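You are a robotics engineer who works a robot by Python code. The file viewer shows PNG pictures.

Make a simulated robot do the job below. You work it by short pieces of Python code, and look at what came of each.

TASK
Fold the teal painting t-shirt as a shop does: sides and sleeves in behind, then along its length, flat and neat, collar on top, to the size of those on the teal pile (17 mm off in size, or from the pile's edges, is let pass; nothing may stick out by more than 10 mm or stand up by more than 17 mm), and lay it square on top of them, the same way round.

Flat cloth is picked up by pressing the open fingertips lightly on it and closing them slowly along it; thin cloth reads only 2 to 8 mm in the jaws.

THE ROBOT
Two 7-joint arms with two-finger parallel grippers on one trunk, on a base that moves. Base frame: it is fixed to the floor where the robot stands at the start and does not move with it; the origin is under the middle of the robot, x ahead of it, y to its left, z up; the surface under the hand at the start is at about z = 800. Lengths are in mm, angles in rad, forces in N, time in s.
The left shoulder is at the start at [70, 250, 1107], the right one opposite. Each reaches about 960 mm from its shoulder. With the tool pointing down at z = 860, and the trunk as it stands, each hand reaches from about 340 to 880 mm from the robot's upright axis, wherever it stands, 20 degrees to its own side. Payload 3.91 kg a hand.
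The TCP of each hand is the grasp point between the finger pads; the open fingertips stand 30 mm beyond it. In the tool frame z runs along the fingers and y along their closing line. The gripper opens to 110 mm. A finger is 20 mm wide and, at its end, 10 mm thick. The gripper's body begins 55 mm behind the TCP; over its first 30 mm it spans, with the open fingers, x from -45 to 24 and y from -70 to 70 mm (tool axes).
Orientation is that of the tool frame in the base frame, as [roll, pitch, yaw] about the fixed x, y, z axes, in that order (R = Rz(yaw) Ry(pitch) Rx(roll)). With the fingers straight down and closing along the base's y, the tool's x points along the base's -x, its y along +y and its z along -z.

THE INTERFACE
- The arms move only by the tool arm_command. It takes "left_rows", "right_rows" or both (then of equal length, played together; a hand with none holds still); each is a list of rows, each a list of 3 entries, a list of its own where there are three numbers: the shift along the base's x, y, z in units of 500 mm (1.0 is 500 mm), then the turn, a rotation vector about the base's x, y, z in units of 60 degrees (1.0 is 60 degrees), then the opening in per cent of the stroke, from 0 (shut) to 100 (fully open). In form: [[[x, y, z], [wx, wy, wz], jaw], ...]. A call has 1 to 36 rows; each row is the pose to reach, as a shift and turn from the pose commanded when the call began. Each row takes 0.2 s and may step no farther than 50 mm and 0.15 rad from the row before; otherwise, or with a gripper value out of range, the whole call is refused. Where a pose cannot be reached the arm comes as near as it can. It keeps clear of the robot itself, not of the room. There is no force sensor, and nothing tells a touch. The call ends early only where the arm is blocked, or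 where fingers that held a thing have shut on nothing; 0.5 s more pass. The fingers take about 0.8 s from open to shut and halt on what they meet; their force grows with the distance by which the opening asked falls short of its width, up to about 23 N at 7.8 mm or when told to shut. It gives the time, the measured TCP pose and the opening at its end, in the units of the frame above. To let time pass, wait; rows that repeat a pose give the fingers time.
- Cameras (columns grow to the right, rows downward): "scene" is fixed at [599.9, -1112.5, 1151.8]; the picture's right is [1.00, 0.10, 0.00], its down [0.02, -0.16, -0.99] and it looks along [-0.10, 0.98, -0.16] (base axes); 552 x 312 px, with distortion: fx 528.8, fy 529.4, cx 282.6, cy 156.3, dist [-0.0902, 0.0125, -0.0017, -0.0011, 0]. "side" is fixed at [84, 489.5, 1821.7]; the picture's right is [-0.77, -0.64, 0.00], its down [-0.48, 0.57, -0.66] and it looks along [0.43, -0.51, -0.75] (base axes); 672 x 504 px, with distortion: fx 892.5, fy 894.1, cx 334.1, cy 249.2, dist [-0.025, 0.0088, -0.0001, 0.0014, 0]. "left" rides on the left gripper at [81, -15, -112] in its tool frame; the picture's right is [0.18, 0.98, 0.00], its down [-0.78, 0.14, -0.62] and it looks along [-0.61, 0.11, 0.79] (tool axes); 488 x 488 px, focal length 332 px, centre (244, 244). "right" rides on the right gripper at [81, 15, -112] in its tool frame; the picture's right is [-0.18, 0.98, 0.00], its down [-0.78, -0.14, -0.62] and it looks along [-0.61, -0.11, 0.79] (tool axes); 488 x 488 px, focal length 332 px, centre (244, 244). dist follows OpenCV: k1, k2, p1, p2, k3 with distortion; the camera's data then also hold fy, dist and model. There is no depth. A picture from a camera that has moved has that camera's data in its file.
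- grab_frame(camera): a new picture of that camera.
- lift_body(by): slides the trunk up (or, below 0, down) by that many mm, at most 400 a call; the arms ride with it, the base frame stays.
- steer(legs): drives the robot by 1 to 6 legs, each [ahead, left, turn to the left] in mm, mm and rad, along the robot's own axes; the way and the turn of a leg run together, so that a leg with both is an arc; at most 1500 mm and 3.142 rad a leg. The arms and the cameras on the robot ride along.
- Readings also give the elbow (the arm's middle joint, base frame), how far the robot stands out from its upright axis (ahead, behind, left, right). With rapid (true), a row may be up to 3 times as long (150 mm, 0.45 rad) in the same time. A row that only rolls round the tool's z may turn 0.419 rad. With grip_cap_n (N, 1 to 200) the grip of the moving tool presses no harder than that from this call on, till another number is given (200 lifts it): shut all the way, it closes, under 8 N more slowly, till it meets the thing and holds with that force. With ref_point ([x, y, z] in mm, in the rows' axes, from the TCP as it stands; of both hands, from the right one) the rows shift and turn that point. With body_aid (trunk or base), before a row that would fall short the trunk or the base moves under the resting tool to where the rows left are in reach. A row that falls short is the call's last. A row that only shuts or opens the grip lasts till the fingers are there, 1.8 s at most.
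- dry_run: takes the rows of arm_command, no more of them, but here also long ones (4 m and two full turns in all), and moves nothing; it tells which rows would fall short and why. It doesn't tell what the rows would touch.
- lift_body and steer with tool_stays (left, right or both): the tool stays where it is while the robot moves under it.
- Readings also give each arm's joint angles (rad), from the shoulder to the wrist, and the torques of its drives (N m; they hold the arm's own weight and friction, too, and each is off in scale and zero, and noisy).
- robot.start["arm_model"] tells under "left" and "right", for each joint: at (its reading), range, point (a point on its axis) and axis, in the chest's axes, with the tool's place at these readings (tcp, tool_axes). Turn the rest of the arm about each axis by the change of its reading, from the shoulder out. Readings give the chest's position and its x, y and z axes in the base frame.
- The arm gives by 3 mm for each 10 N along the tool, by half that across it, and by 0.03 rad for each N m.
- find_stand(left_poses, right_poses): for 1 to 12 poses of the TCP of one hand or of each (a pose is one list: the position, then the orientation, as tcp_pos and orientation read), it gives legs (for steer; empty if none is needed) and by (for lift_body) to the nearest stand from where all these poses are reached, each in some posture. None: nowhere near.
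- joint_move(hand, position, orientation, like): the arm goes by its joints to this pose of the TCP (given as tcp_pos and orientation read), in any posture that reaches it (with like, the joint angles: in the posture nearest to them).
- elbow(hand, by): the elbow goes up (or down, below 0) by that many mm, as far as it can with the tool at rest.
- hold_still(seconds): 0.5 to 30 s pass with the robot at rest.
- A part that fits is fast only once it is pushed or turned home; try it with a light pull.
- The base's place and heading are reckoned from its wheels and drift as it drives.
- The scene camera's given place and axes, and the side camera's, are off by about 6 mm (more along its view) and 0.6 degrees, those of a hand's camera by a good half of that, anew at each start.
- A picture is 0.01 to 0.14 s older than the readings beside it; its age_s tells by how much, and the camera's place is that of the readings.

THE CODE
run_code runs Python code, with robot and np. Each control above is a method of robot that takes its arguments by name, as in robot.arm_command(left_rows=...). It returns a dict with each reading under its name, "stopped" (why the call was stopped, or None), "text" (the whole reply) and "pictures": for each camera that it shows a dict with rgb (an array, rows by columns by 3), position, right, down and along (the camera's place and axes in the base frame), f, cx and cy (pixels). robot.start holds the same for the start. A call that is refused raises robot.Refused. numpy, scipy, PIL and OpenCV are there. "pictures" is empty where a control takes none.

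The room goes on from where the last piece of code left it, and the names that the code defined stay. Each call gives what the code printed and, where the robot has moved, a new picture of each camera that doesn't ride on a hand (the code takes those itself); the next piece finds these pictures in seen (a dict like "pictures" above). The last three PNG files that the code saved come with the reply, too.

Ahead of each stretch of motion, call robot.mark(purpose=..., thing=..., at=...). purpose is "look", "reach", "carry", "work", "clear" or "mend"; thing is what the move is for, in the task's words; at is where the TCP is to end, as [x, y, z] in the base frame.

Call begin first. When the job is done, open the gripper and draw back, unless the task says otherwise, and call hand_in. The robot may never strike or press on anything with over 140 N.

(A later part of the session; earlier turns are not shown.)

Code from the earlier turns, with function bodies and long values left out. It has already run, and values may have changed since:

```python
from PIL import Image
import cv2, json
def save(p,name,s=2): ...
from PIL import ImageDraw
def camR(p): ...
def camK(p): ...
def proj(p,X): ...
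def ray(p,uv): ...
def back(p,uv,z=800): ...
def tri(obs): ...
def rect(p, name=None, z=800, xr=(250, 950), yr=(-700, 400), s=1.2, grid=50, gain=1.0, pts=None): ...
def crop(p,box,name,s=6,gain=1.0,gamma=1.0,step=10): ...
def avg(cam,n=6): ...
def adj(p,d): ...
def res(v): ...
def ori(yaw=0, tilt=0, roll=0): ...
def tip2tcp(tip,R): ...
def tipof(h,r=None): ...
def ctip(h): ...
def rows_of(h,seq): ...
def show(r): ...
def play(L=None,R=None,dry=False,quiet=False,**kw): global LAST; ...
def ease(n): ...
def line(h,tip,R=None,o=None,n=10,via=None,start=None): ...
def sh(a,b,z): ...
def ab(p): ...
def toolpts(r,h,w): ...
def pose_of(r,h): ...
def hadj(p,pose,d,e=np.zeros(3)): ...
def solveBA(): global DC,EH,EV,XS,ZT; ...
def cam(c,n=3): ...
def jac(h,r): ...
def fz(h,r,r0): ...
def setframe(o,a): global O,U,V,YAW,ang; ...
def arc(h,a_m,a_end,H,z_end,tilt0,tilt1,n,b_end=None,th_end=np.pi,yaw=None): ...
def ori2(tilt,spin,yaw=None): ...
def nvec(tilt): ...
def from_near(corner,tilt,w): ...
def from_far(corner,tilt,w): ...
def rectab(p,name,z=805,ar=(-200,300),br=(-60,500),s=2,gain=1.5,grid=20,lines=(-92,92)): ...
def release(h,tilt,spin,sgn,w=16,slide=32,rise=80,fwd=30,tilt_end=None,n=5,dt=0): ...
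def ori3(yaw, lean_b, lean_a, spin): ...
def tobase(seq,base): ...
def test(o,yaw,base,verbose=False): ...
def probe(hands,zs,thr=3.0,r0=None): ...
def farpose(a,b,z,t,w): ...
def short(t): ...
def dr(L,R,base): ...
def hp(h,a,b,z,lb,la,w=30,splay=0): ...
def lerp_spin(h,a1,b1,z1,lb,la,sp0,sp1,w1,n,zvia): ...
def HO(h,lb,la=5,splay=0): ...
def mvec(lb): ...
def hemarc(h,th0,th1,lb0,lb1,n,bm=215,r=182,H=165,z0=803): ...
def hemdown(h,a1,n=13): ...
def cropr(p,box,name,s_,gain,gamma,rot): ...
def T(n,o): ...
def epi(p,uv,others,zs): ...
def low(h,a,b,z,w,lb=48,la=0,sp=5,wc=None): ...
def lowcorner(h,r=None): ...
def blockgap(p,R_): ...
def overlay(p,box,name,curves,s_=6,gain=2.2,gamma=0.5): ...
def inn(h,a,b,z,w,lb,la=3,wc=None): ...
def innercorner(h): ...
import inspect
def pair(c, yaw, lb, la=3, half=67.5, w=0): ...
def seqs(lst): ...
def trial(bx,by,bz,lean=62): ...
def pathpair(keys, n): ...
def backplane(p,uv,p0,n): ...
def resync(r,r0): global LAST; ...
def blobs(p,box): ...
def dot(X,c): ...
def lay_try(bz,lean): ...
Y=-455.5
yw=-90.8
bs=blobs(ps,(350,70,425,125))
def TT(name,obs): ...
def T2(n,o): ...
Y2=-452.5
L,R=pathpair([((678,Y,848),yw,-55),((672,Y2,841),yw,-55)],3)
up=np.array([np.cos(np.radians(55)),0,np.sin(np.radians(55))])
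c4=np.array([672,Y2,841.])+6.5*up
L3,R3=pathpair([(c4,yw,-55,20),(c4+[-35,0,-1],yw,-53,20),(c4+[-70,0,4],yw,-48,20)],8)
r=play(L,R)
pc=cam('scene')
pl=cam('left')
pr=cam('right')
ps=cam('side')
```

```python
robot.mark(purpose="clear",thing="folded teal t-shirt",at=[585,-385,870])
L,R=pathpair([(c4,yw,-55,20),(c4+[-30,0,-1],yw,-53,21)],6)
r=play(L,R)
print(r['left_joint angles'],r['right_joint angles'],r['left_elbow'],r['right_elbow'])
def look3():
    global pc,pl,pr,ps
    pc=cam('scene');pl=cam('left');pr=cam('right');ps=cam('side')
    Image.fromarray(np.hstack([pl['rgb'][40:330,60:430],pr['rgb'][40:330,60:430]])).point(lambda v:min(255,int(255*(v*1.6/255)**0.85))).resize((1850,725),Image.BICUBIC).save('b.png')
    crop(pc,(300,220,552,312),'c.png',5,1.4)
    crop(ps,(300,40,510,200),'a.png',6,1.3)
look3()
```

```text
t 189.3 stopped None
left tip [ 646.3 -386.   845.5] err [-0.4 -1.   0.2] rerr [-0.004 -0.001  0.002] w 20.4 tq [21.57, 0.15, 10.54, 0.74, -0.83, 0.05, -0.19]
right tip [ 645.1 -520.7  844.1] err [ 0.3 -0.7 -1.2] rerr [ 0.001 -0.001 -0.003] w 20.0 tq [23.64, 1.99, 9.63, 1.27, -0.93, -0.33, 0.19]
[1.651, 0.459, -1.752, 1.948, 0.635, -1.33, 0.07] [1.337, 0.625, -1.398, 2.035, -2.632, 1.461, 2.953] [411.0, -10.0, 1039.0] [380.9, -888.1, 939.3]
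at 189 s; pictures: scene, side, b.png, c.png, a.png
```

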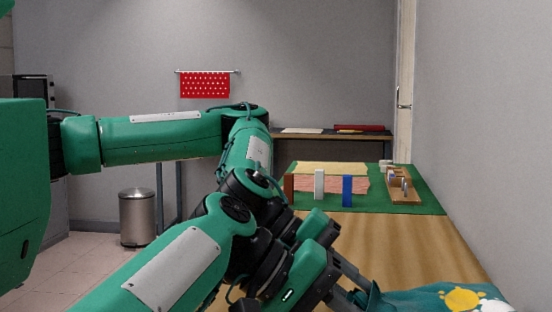

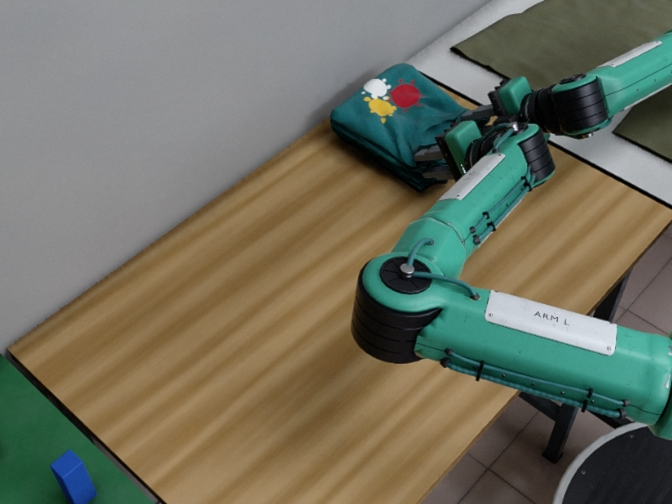

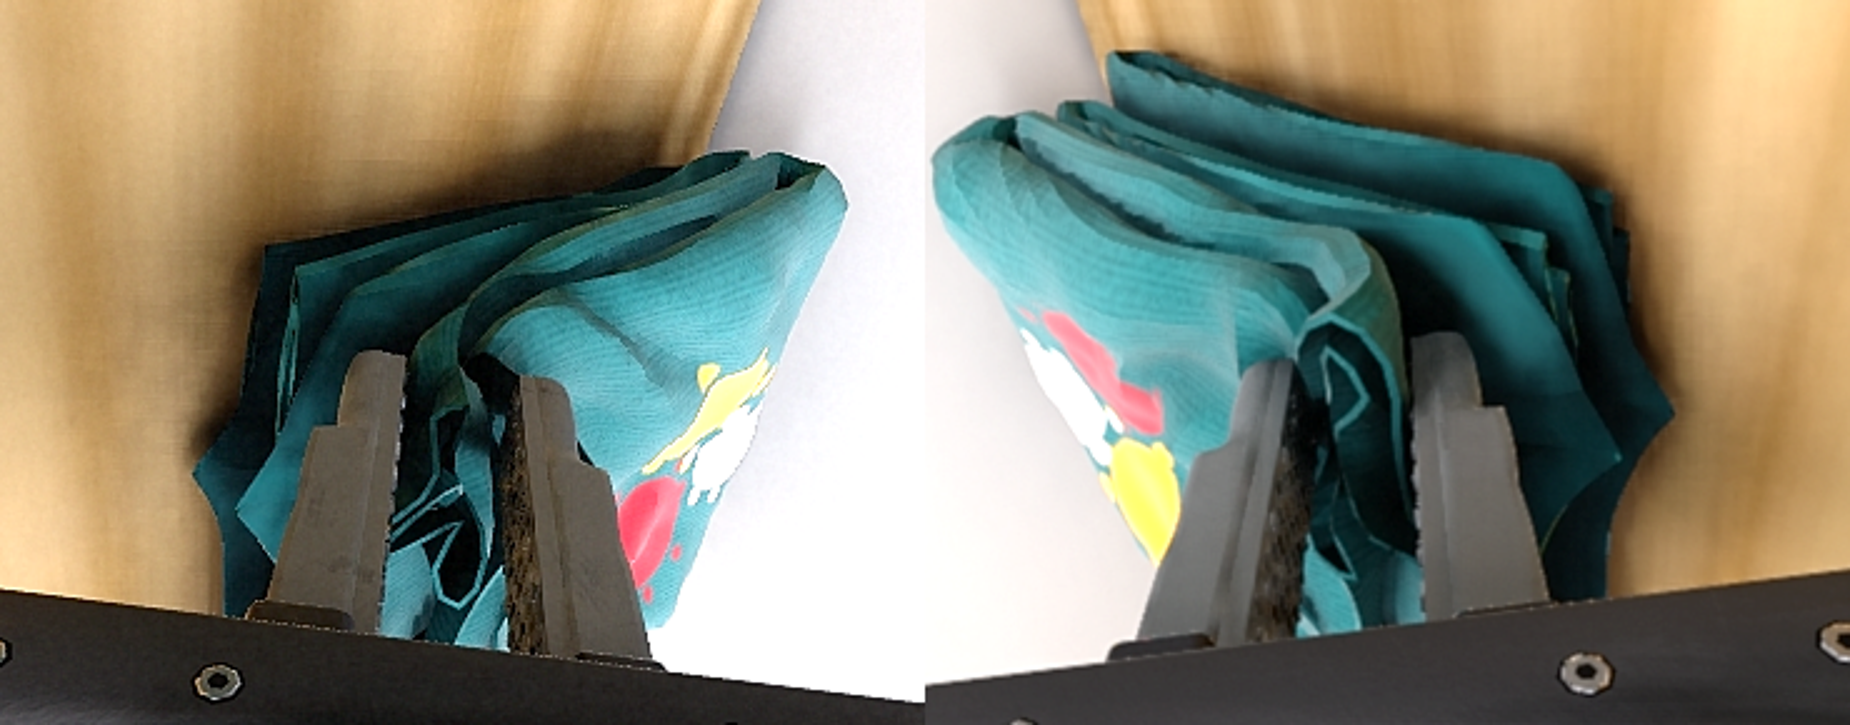

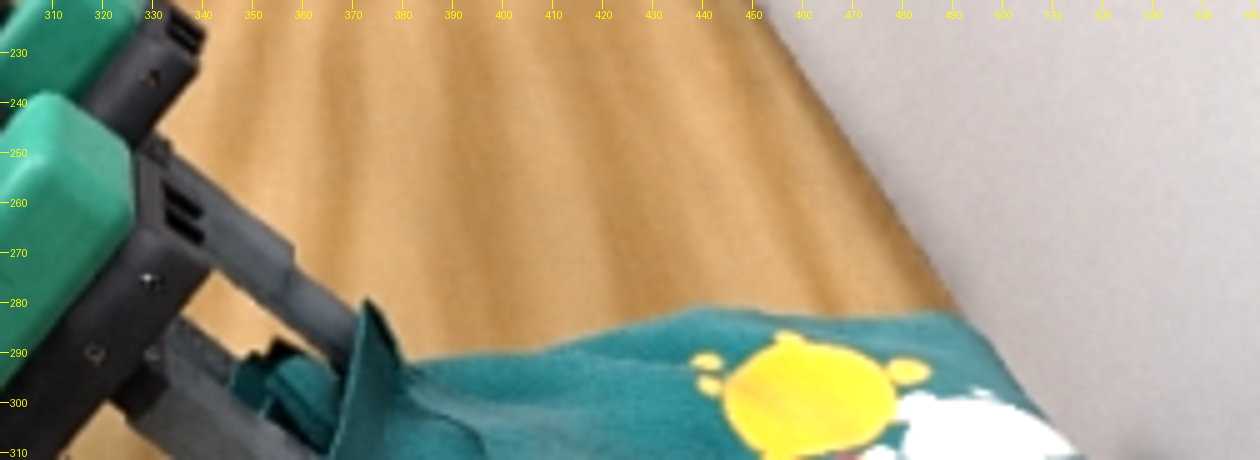

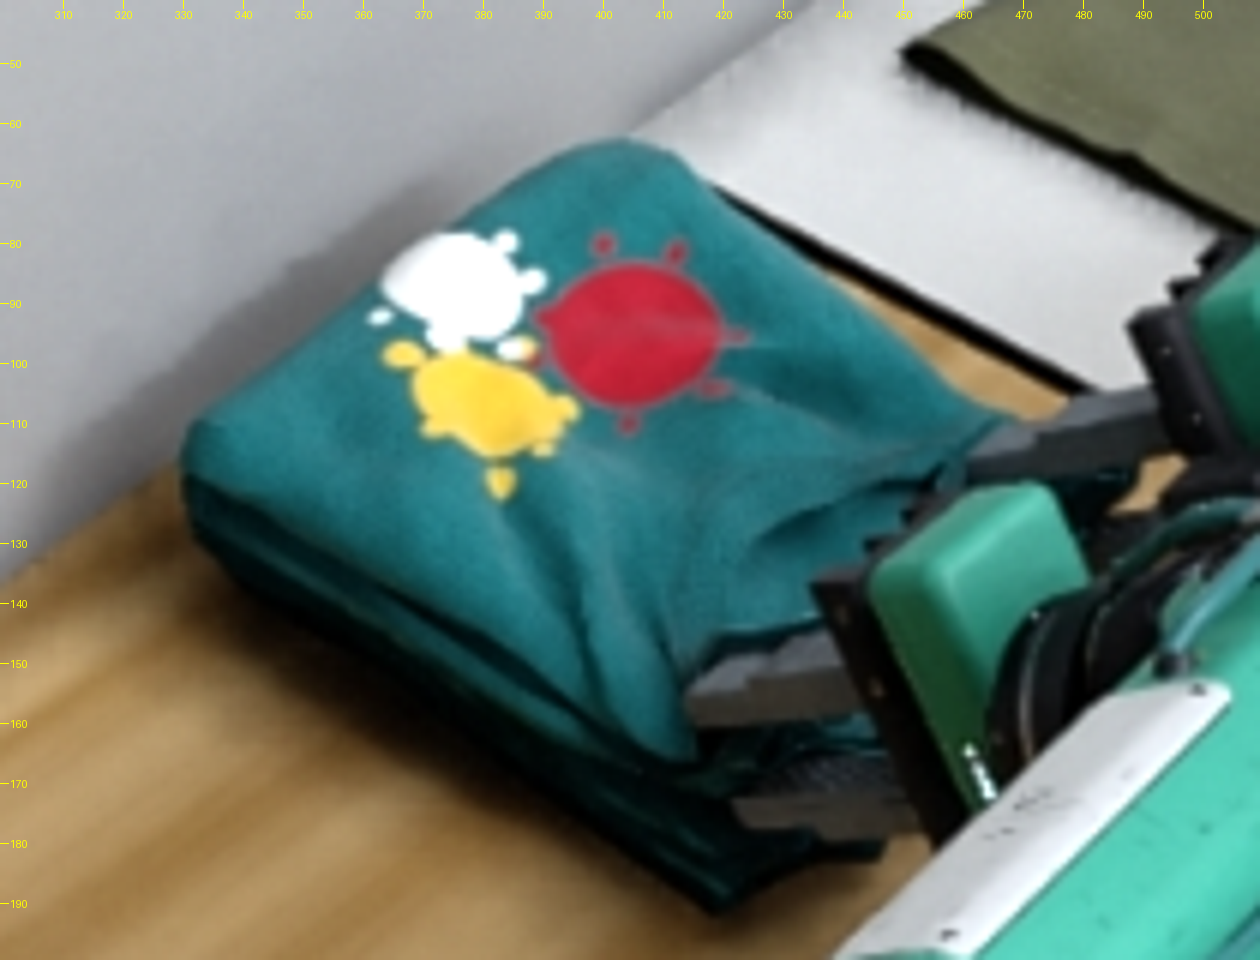

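```python
c5=c4+[-30,0,-1]
up=np.array([np.cos(np.radians(53)),0,np.sin(np.radians(53))])
L=[];R=[]
for s in (0.4,0.8,1,1):
    p=pair(c5+s*(12*up+[0,0,2.5]),yw,-53,w=21+24*s);L.append(p[0]);R.append(p[1])
c6=c5+12*up+[0,0,2.5]
r=play(L,R)
look3()
print(r['left_joint angles'],r['right_joint angles'],r['left_elbow'],r['right_elbow'])
```

```text
t 190.2 stopped None
left tip [ 653.9 -386.   857.3] err [-0.  -1.  -0.1] rerr [-0.003  0.001  0.002] w 45.1 tq [23.44, 0.18, 11.15, 0.5, -0.77, 0.16, -0.24]
right tip [ 651.6 -521.   856.2] err [-0.4 -1.  -1.2] rerr [ 0.001 -0.001 -0.005] w 44.8 tq [24.69, 2.23, 10.32, 1.15, -0.93, -0.37, 0.1]
[1.667, 0.457, -1.738, 1.929, 0.665, -1.323, 0.042] [1.354, 0.62, -1.381, 2.018, -2.606, 1.463, 2.932] [411.1, -10.9, 1045.0] [384.0, -886.2, 945.1]
at 191 s; pictures: scene, side, b.png, c.png, a.png
```

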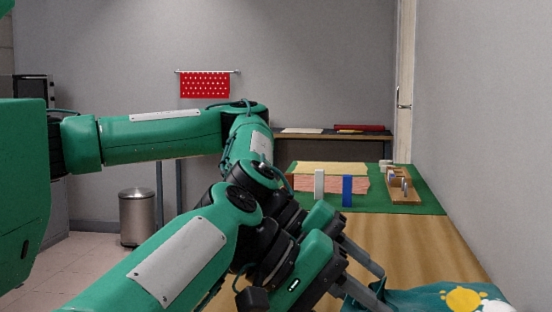

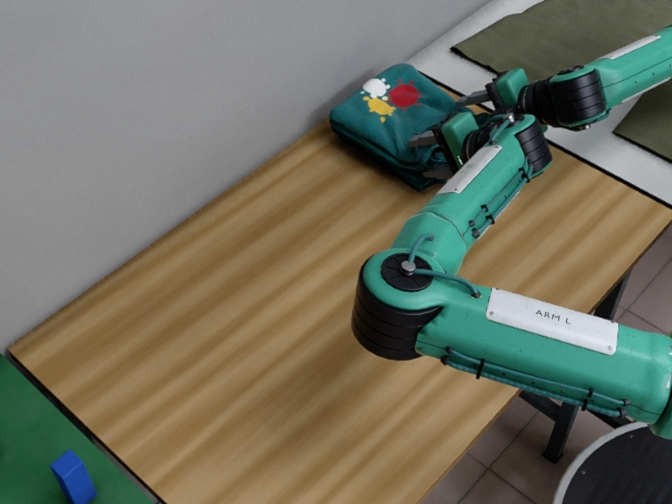

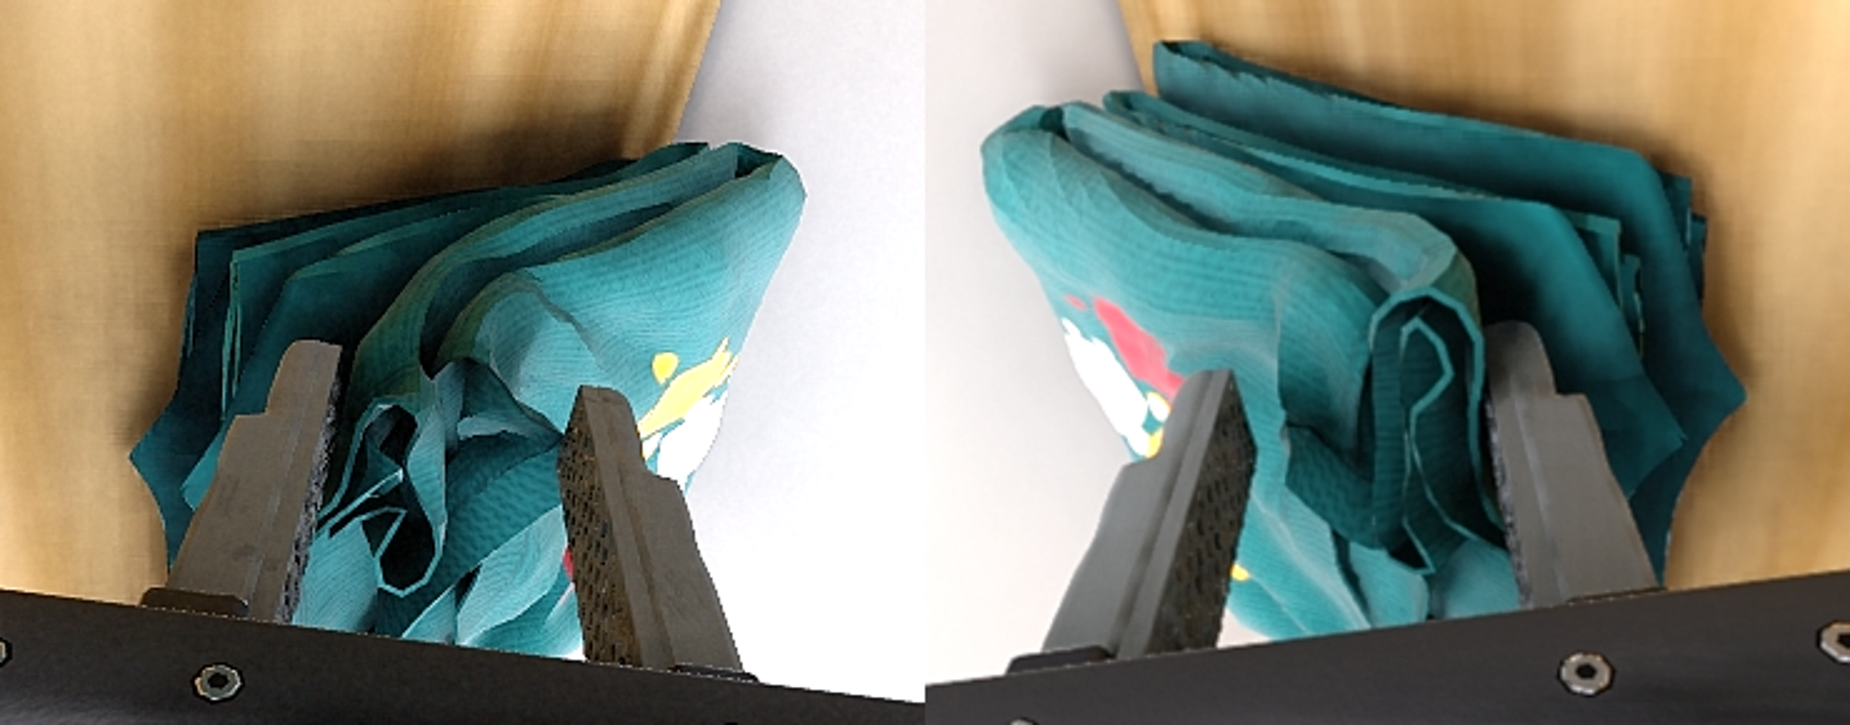

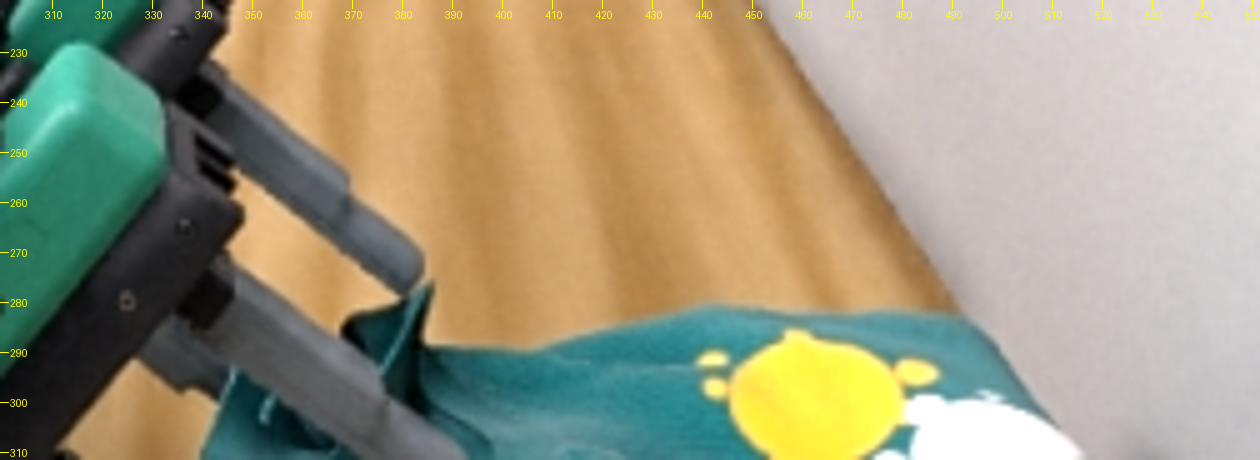

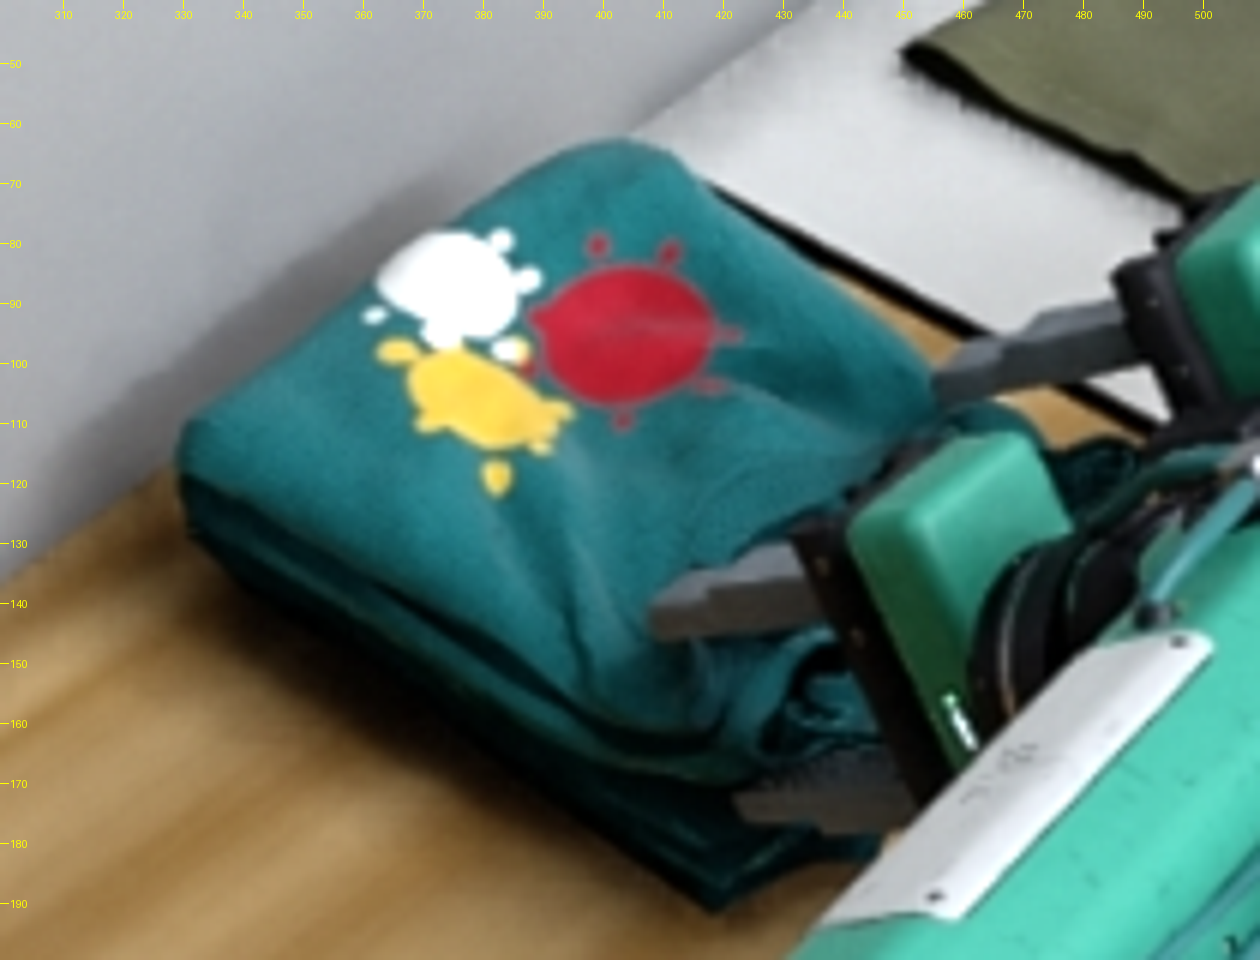

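```python
L,R=pathpair([(c6,yw,-53,45),(c6+[-35,0,0],yw,-51,45),(c6+[-62,0,12],yw,-45,45),(c6+[-65,0,70],yw,-30,45)],13)
rr=play(L,R,dry=True)
if 'every row is in reach' in rr['text']:
    r=play(L,R)
print(r['left_joint angles'],r['right_joint angles'],r['left_elbow'],r['right_elbow'])
pc=cam('scene');pl=cam('left');pr=cam('right');ps=cam('side')
Image.fromarray(np.hstack([pl['rgb'][0:330,100:488],pr['rgb'][0:330,0:388]])).point(lambda v:min(255,int(255*(v*1.5/255)**0.85))).resize((1940,825),Image.BICUBIC).save('b.png')
crop(pc,(300,220,552,312),'c.png',5,1.4)
crop(ps,(300,40,510,200),'a.png',6,1.3)
```

```text
every row is in reach
t 193.7 stopped None
left tip [ 588.3 -387.   927.4] err [-0.6 -2.  -0.1] rerr [-0.004  0.001 -0.004] w 45.1 tq [21.57, 1.02, 10.35, -1.95, -0.62, 0.24, -0.1]
right tip [ 586.5 -520.8  927.1] err [-0.5 -0.8 -0.3] rerr [-0.    -0.003 -0.001] w 44.8 tq [24.27, 2.31, 9.71, -0.96, -0.81, -0.5, 0.19]
[1.794, 0.461, -1.548, 1.892, 1.288, -1.482, -0.162] [1.501, 0.578, -1.197, 1.983, -2.012, 1.737, 2.855] [403.0, -10.2, 1096.0] [397.9, -873.0, 998.2]
at 194 s; pictures: scene, side, b.png, c.png, a.png
```

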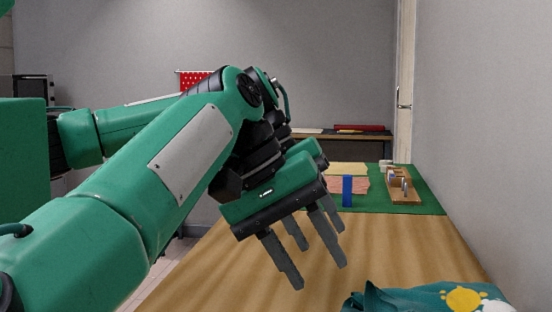

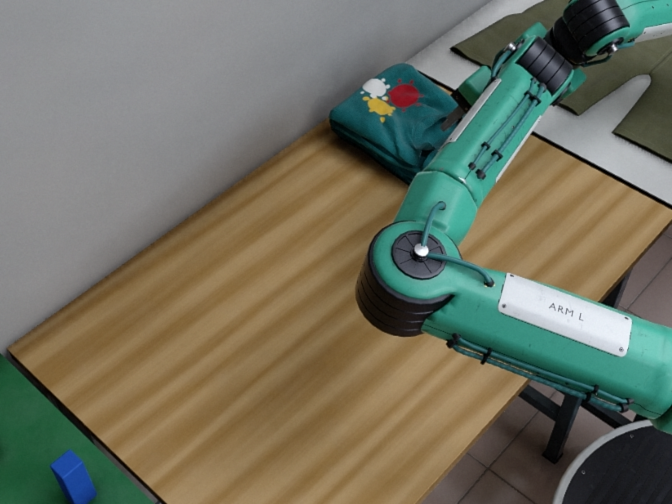

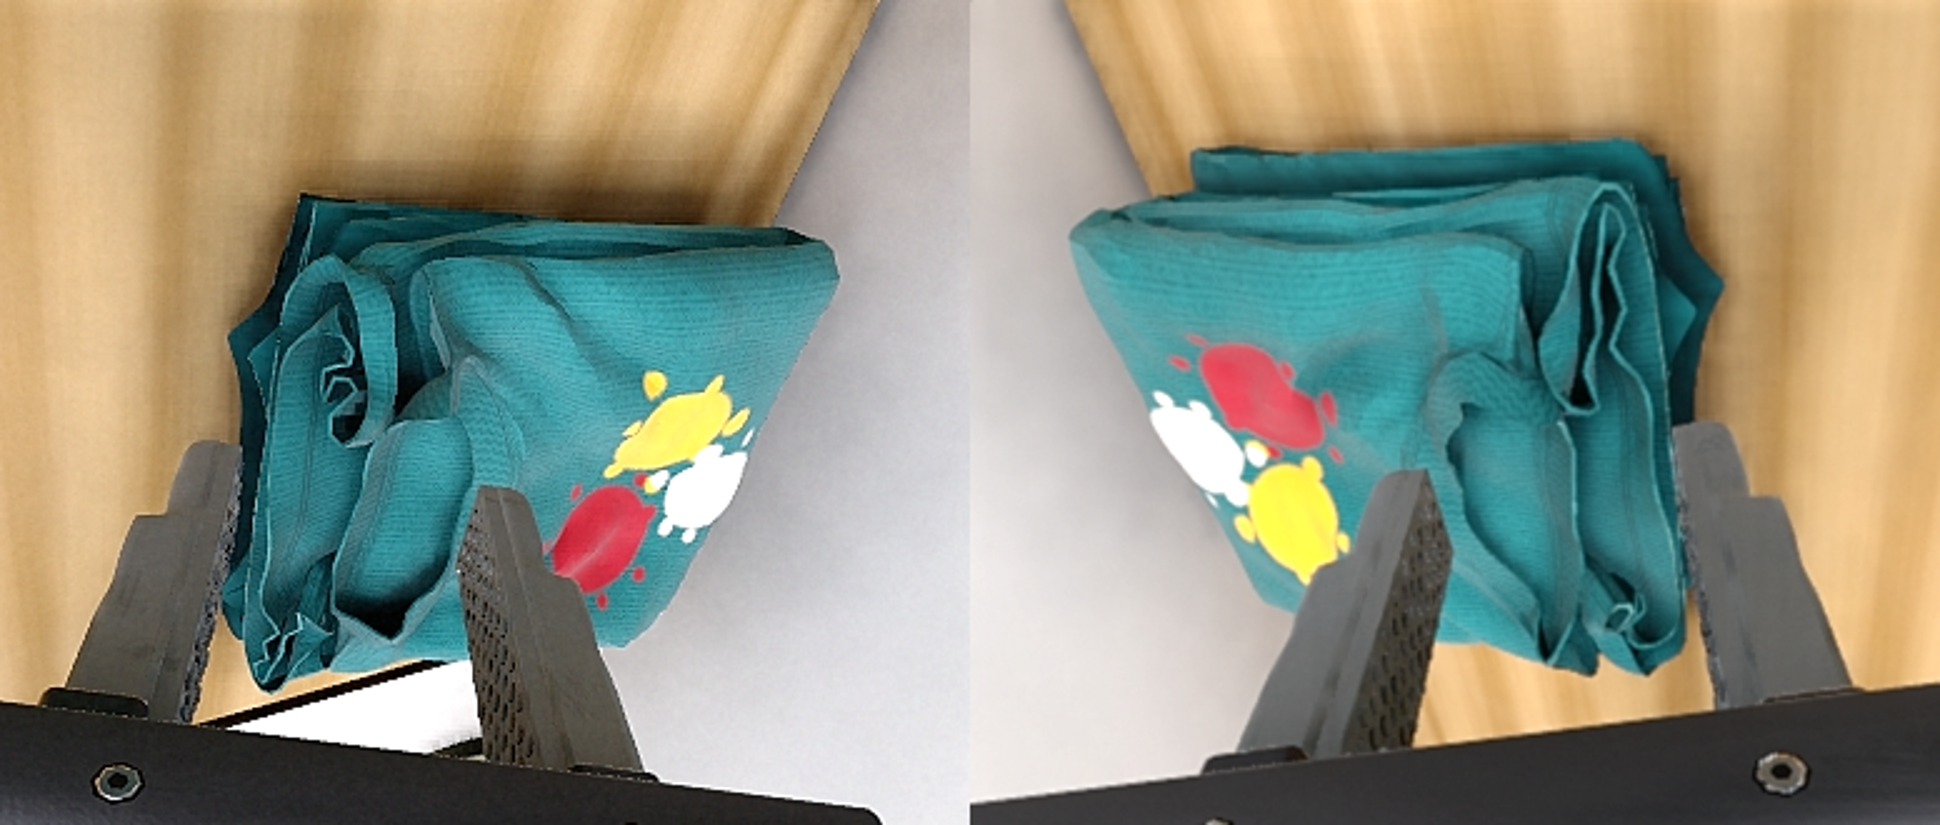

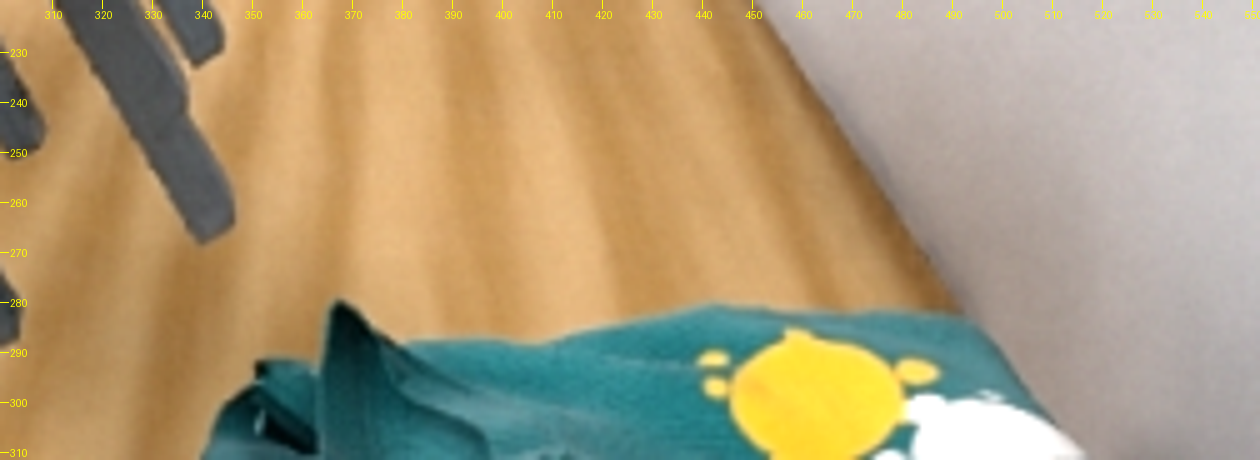

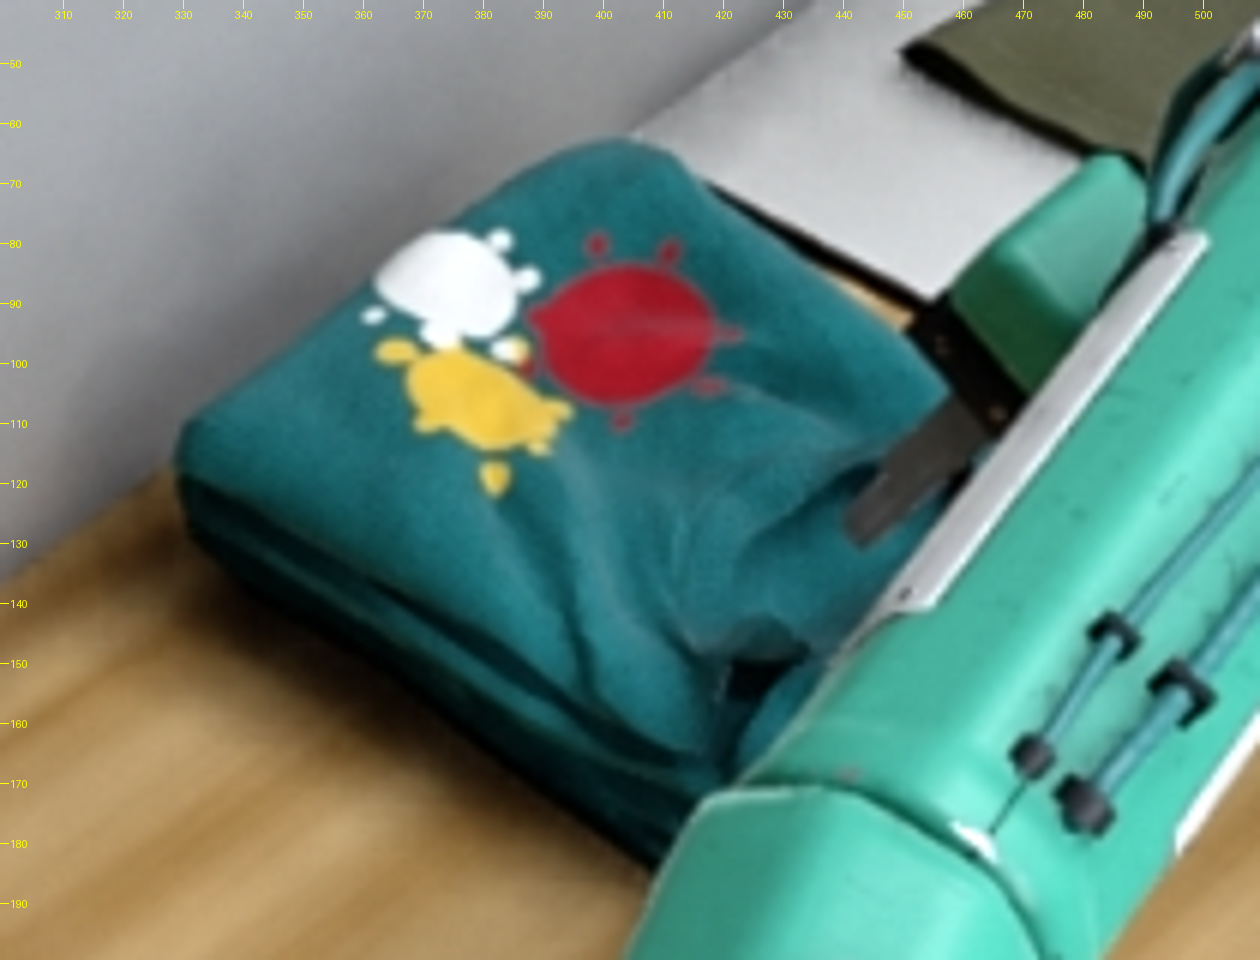

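```python
pl=cam('left',6);pr=cam('right',6);pc=cam('scene',6);ps=cam('side',6)
rect(pl,'a.png',z=850,xr=(570,880),yr=(-600,-320),s=3.5,grid=20,gain=1.8)
rect(pr,'b.png',z=850,xr=(570,880),yr=(-600,-320),s=3.5,grid=20,gain=1.7)
print(pl['position'],pr['position'])
A_=Image.open('a.png');B_=Image.open('b.png');W=Image.new('RGB',(A_.width*2,A_.height));W.paste(A_,(0,0));W.paste(B_,(A_.width,0));W.save('c.png')
crop(pl,(180,65,340,290),'a.png',6,1.8,0.9)
crop(pr,(150,45,310,285),'b.png',6,1.6,0.9)
```

```text
[ 508.64281366 -291.82983759 1040.88426885] [ 502.21643675 -605.44054325 1034.66793218]
at 194 s; pictures: c.png, a.png, b.png
```

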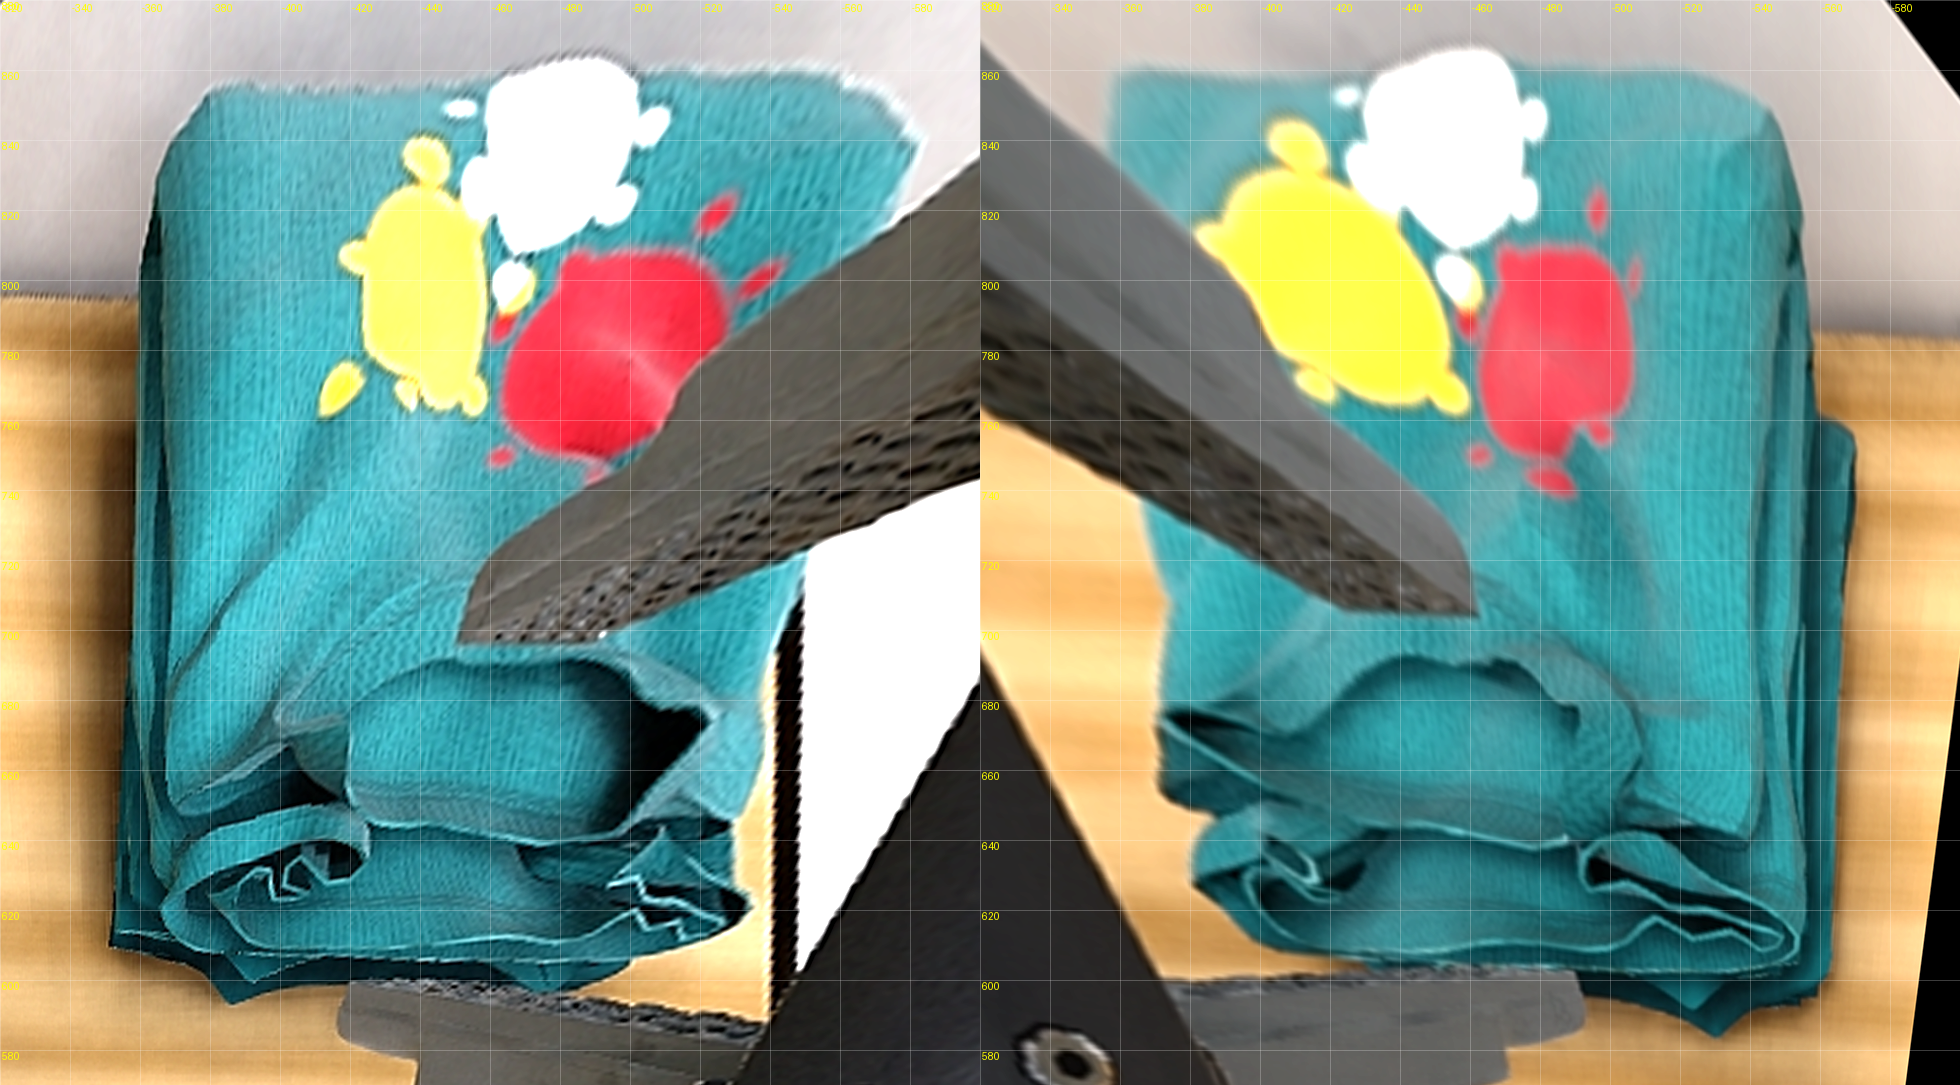

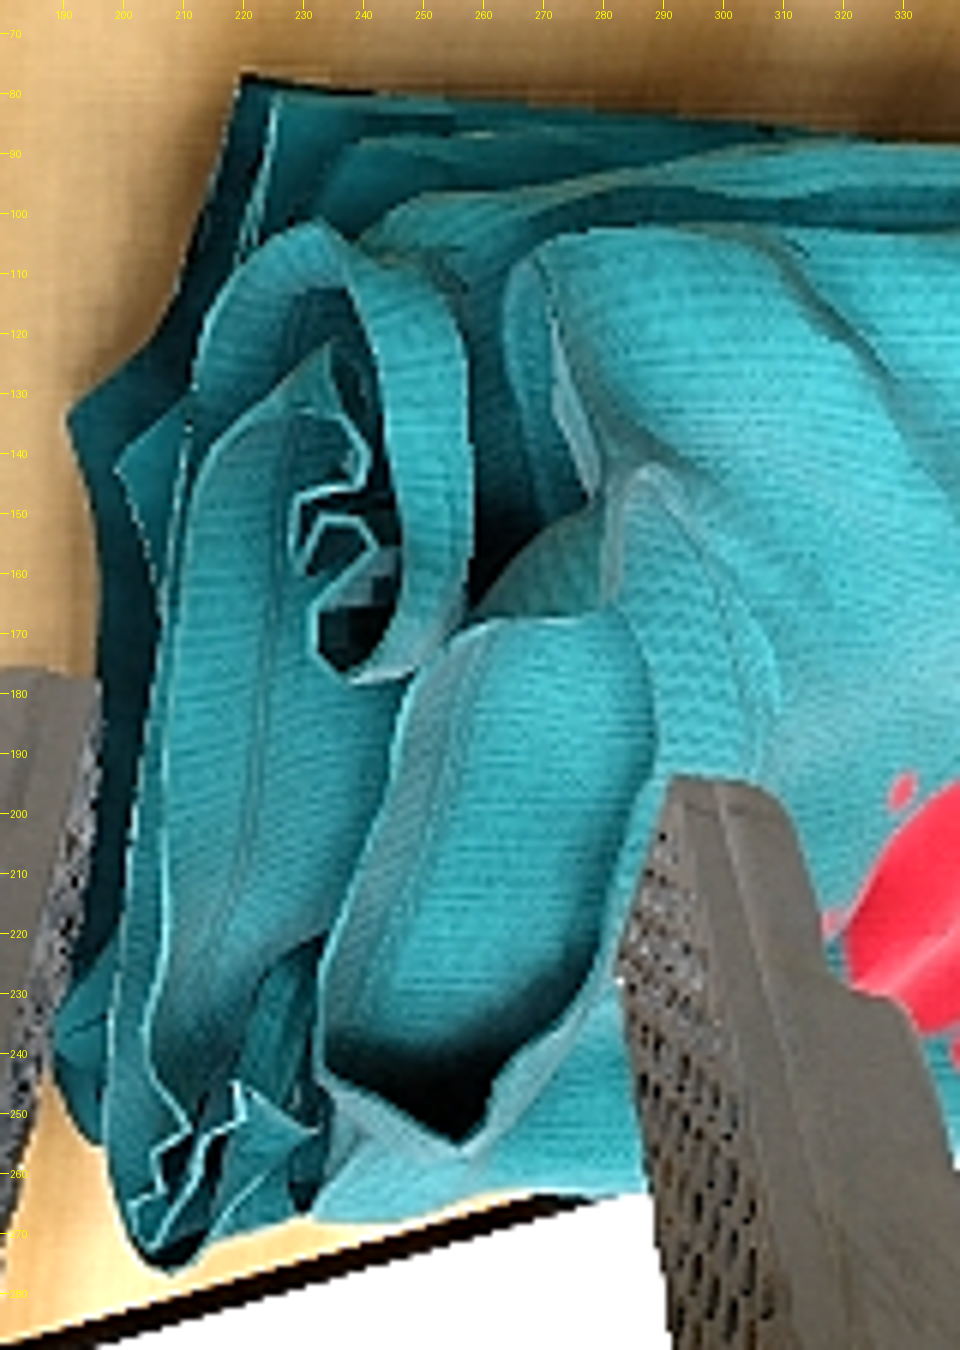

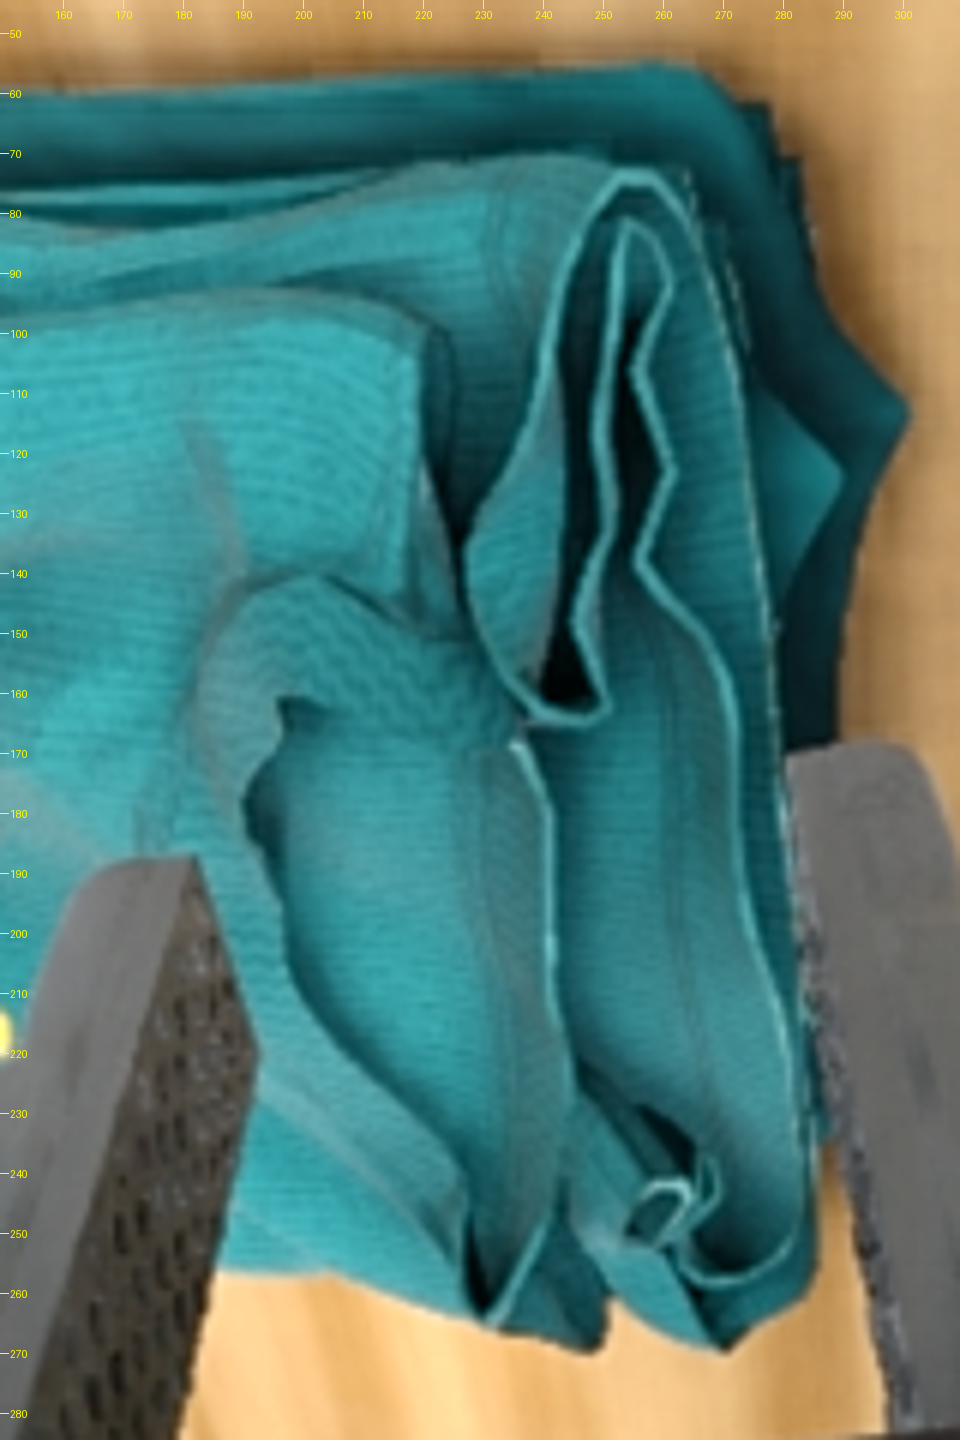

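```python
def L2R(uvl,z0=850):
    pass
pts={'collar tip L':((280,166),(231,265)),'collar tip R':((256,256),(197,161)),'collar back R':((233,243),(235,168)),'hem flap R end':((219,245),(249,163)),'hem R outer':((207,276),(255,74)),'hem R inner':((204,272),(254,82)),
'hem flap L end':((238,178),(255,252)),'hem L outer':((232,102),(271,269)),'shoulder R':((232,267),(221,99)),'shoulder L':((268,106),(249,269)),'pile tip L':((198.5,142.5),(287,234)),'pile tip R':((189,240),(290,123))}
for k,(a,b) in pts.items():T2(k,[(pl,a),(pr,b)])
# print dots via the rectified pictures (z=850)
def rz(p,x,y):return proj(p,np.array([x,y,850.]))
def rpt(c,r_,right=False):
    c=c-(980 if right else 0);return (880-r_/3.5,-320-c/3.5)
for k,a,b in [('white dot far-left',(461,108),(1347,96)),('yellow far blob',(427,157),(1297,145)),('red far dot',(716,214),(1598,208)),('red right dot',(760,279),(1635,277)),('red near-left dot',(501,456),(1478,454)),('white small',(511,285),(1452,273)),('yellow left nub',(352,255),(1208,238)),('yellow near-right',(474,395),(1452,395)),('white right',(655,123),(1535,118)),('red near dot',(597,471),(1552,483))]:
    T2(k,[(pl,rz(pl,*rpt(*a))),(pr,rz(pr,*rpt(*b,True)))])
T2('collar tip L scene',[(pc,(367,280)),(pr,(231,265))])
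T2('collar tip L scene2',[(pc,(367,280)),(ps,(427,143))])
```

```text
collar tip L [ 652.2 -402.5  874.4] [[-0.7, -0.2], [-0.6, 0.2]]
collar tip R [ 659.1 -502.1  867.9] [[0.6, 0.2], [0.8, -0.2]]
collar back R [ 638.4 -490.6  854.5] [[-0.6, -0.1], [-0.8, 0.2]]
hem flap R end [ 627.3 -493.6  850.3] [[0.0, 0.0], [-0.0, -0.0]]
hem R outer [ 623.7 -548.7  835.4] [[-3.4, -0.4], [-5.5, 1.1]]
hem R inner [ 623.1 -544.   834.3] [[-1.0, -0.1], [-1.6, 0.3]]
hem flap L end [ 628.3 -416.2  863.4] [[2.1, 0.5], [1.8, -0.3]]
hem L outer [ 630.1 -371.   839.2] [[4.1, 1.0], [2.9, -0.4]]
shoulder R [ 648.1 -536.2  843.2] [[-2.7, -0.6], [-4.0, 0.9]]
shoulder L [ 653.1 -370.9  847.1] [[1.7, 0.5], [1.2, -0.2]]
pile tip L [ 615.3 -407.1  823.5] [[4.2, 0.8], [3.5, -0.3]]
pile tip R [ 609.7 -509.7  818.1] [[-2.5, -0.2], [-3.3, 0.5]]
white dot far-left [ 823.6 -439.7  864.8] [[0.4, 0.2], [0.4, -0.2]]
yellow far blob [ 806.8 -428.9  867.1] [[0.4, 0.2], [0.3, -0.1]]
red far dot [ 793.7 -505.7  865.5] [[0.0, 0.0], [0.0, -0.0]]
red right dot [ 774.8 -515.8  866.4] [[-0.2, -0.1], [-0.3, 0.1]]
red near-left dot [ 749.3 -462.8  850.5] [[0.2, 0.1], [0.1, -0.1]]
white small [ 790.  -460.7  856.5] [[0.7, 0.3], [0.7, -0.3]]
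yellow left nub [ 779.  -408.3  868.9] [[0.8, 0.3], [0.6, -0.3]]
yellow near-right [ 766.7 -455.1  850.4] [[-0.0, 0.0], [-0.0, -0.0]]
white right [ 817.  -489.4  865.8] [[-0.0, 0.0], [-0.1, 0.0]]
red near dot [ 738.7 -485.5  854. ] [[-1.0, -0.4], [-1.2, 0.4]]
collar tip L scene [ 654.4 -398.4  869.1] [[0.5, -0.9], [1.3, -1.1]]
collar tip L scene2 [ 652.6 -414.   873.9] [[-0.0, 0.0], [0.1, 0.0]]
at 194 s; pictures: none, as the robot has not moved
```

```python
from scipy import ndimage as ndi
import matplotlib
matplotlib.use('Agg')
import matplotlib.pyplot as plt
def sweep(pa,pb,name,xr=(600,860),yr=(-570,-350),zs=np.arange(825,885,1.),s=1.5,win=6):
    C=[]
    for z in zs:
        ims=[]
        for p in (pa,pb):
            im=rect(p,None,z=z,xr=xr,yr=yr,s=s).astype(float)+4
            g=np.log(im.sum(2));g=ndi.gaussian_filter(g,0.8*s)-ndi.gaussian_filter(g,6*s);ims.append(g)
        a,b=ims;f=lambda v:ndi.gaussian_filter(v,win*s)
        C.append((f(a*b)-f(a)*f(b))/np.sqrt((f(a*a)-f(a)**2+1e-5)*(f(b*b)-f(b)**2+1e-5)))
    C=ndi.gaussian_filter1d(np.array(C),1.0,axis=0);Z=zs[C.argmax(0)];Q=C.max(0)
    fig,ax=plt.subplots(1,2,figsize=(14,8))
    m=ax[0].imshow(np.where(Q>0.3,Z,np.nan),extent=(yr[1],yr[0],xr[0],xr[1]),cmap='turbo',vmin=830,vmax=880);plt.colorbar(m,ax=ax[0]);ax[1].imshow(Q,extent=(yr[1],yr[0],xr[0],xr[1]))
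    plt.tight_layout();plt.savefig(name);plt.close();return Z,Q
try:
    Z,Q=sweep(pl,pr,'a.png')
except Exception as e: print(e)
```

```text
Traceback (most recent call last):
  File "code93", line 2, in <module>
    import matplotlib
ModuleNotFoundError: No module named 'matplotlib'
at 194 s; pictures: none, as the robot has not moved
```

```python
def sweep(pa,pb,name,xr=(600,860),yr=(-570,-350),zs=np.arange(825,885,1.),s=1.5,win=5,thr=0.3):
    C=[]
    for z in zs:
        ims=[]
        for p in (pa,pb):
            im=rect(p,None,z=z,xr=xr,yr=yr,s=s).astype(float)+4
            g=np.log(im.sum(2));g=ndi.gaussian_filter(g,0.6*s)-ndi.gaussian_filter(g,4*s);g=np.tanh(g/0.04);ims.append(g)
        a,b=ims;f=lambda v:ndi.gaussian_filter(v,win*s)
        C.append((f(a*b)-f(a)*f(b))/np.sqrt((f(a*a)-f(a)**2+1e-4)*(f(b*b)-f(b)**2+1e-4)))
    C=ndi.gaussian_filter1d(np.array(C),1.0,axis=0);Z=zs[C.argmax(0)];Q=C.max(0)
    col=cv2.applyColorMap(np.clip((Z-830)/50*255,0,255).astype(np.uint8),cv2.COLORMAP_TURBO)[...,::-1].copy();col[Q<thr]=40
    I=Image.fromarray(col).resize((int(col.shape[1]*2.5),int(col.shape[0]*2.5)),Image.NEAREST);d=ImageDraw.Draw(I);k=s*2.5
    for x in range(xr[0]+10,xr[1],20):
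        d.text((0,(xr[1]-x)*k-5),str(x),fill='white')
        for y in range(yr[0]+10,yr[1]-10,20):
            i,j=int((xr[1]-x)*s),int((yr[1]-y)*s)
            if Q[i,j]>thr:d.text(((yr[1]-y)*k-8,(xr[1]-x)*k-5),str(int(Z[i,j])),fill='black')
    for y in range(yr[0]+10,yr[1]-10,20):d.text(((yr[1]-y)*k-10,0),str(y),fill='white')
    I.save(name);return Z,Q
Z,Q=sweep(pl,pr,'a.png')
```

```text
at 194 s; pictures: a.png
```

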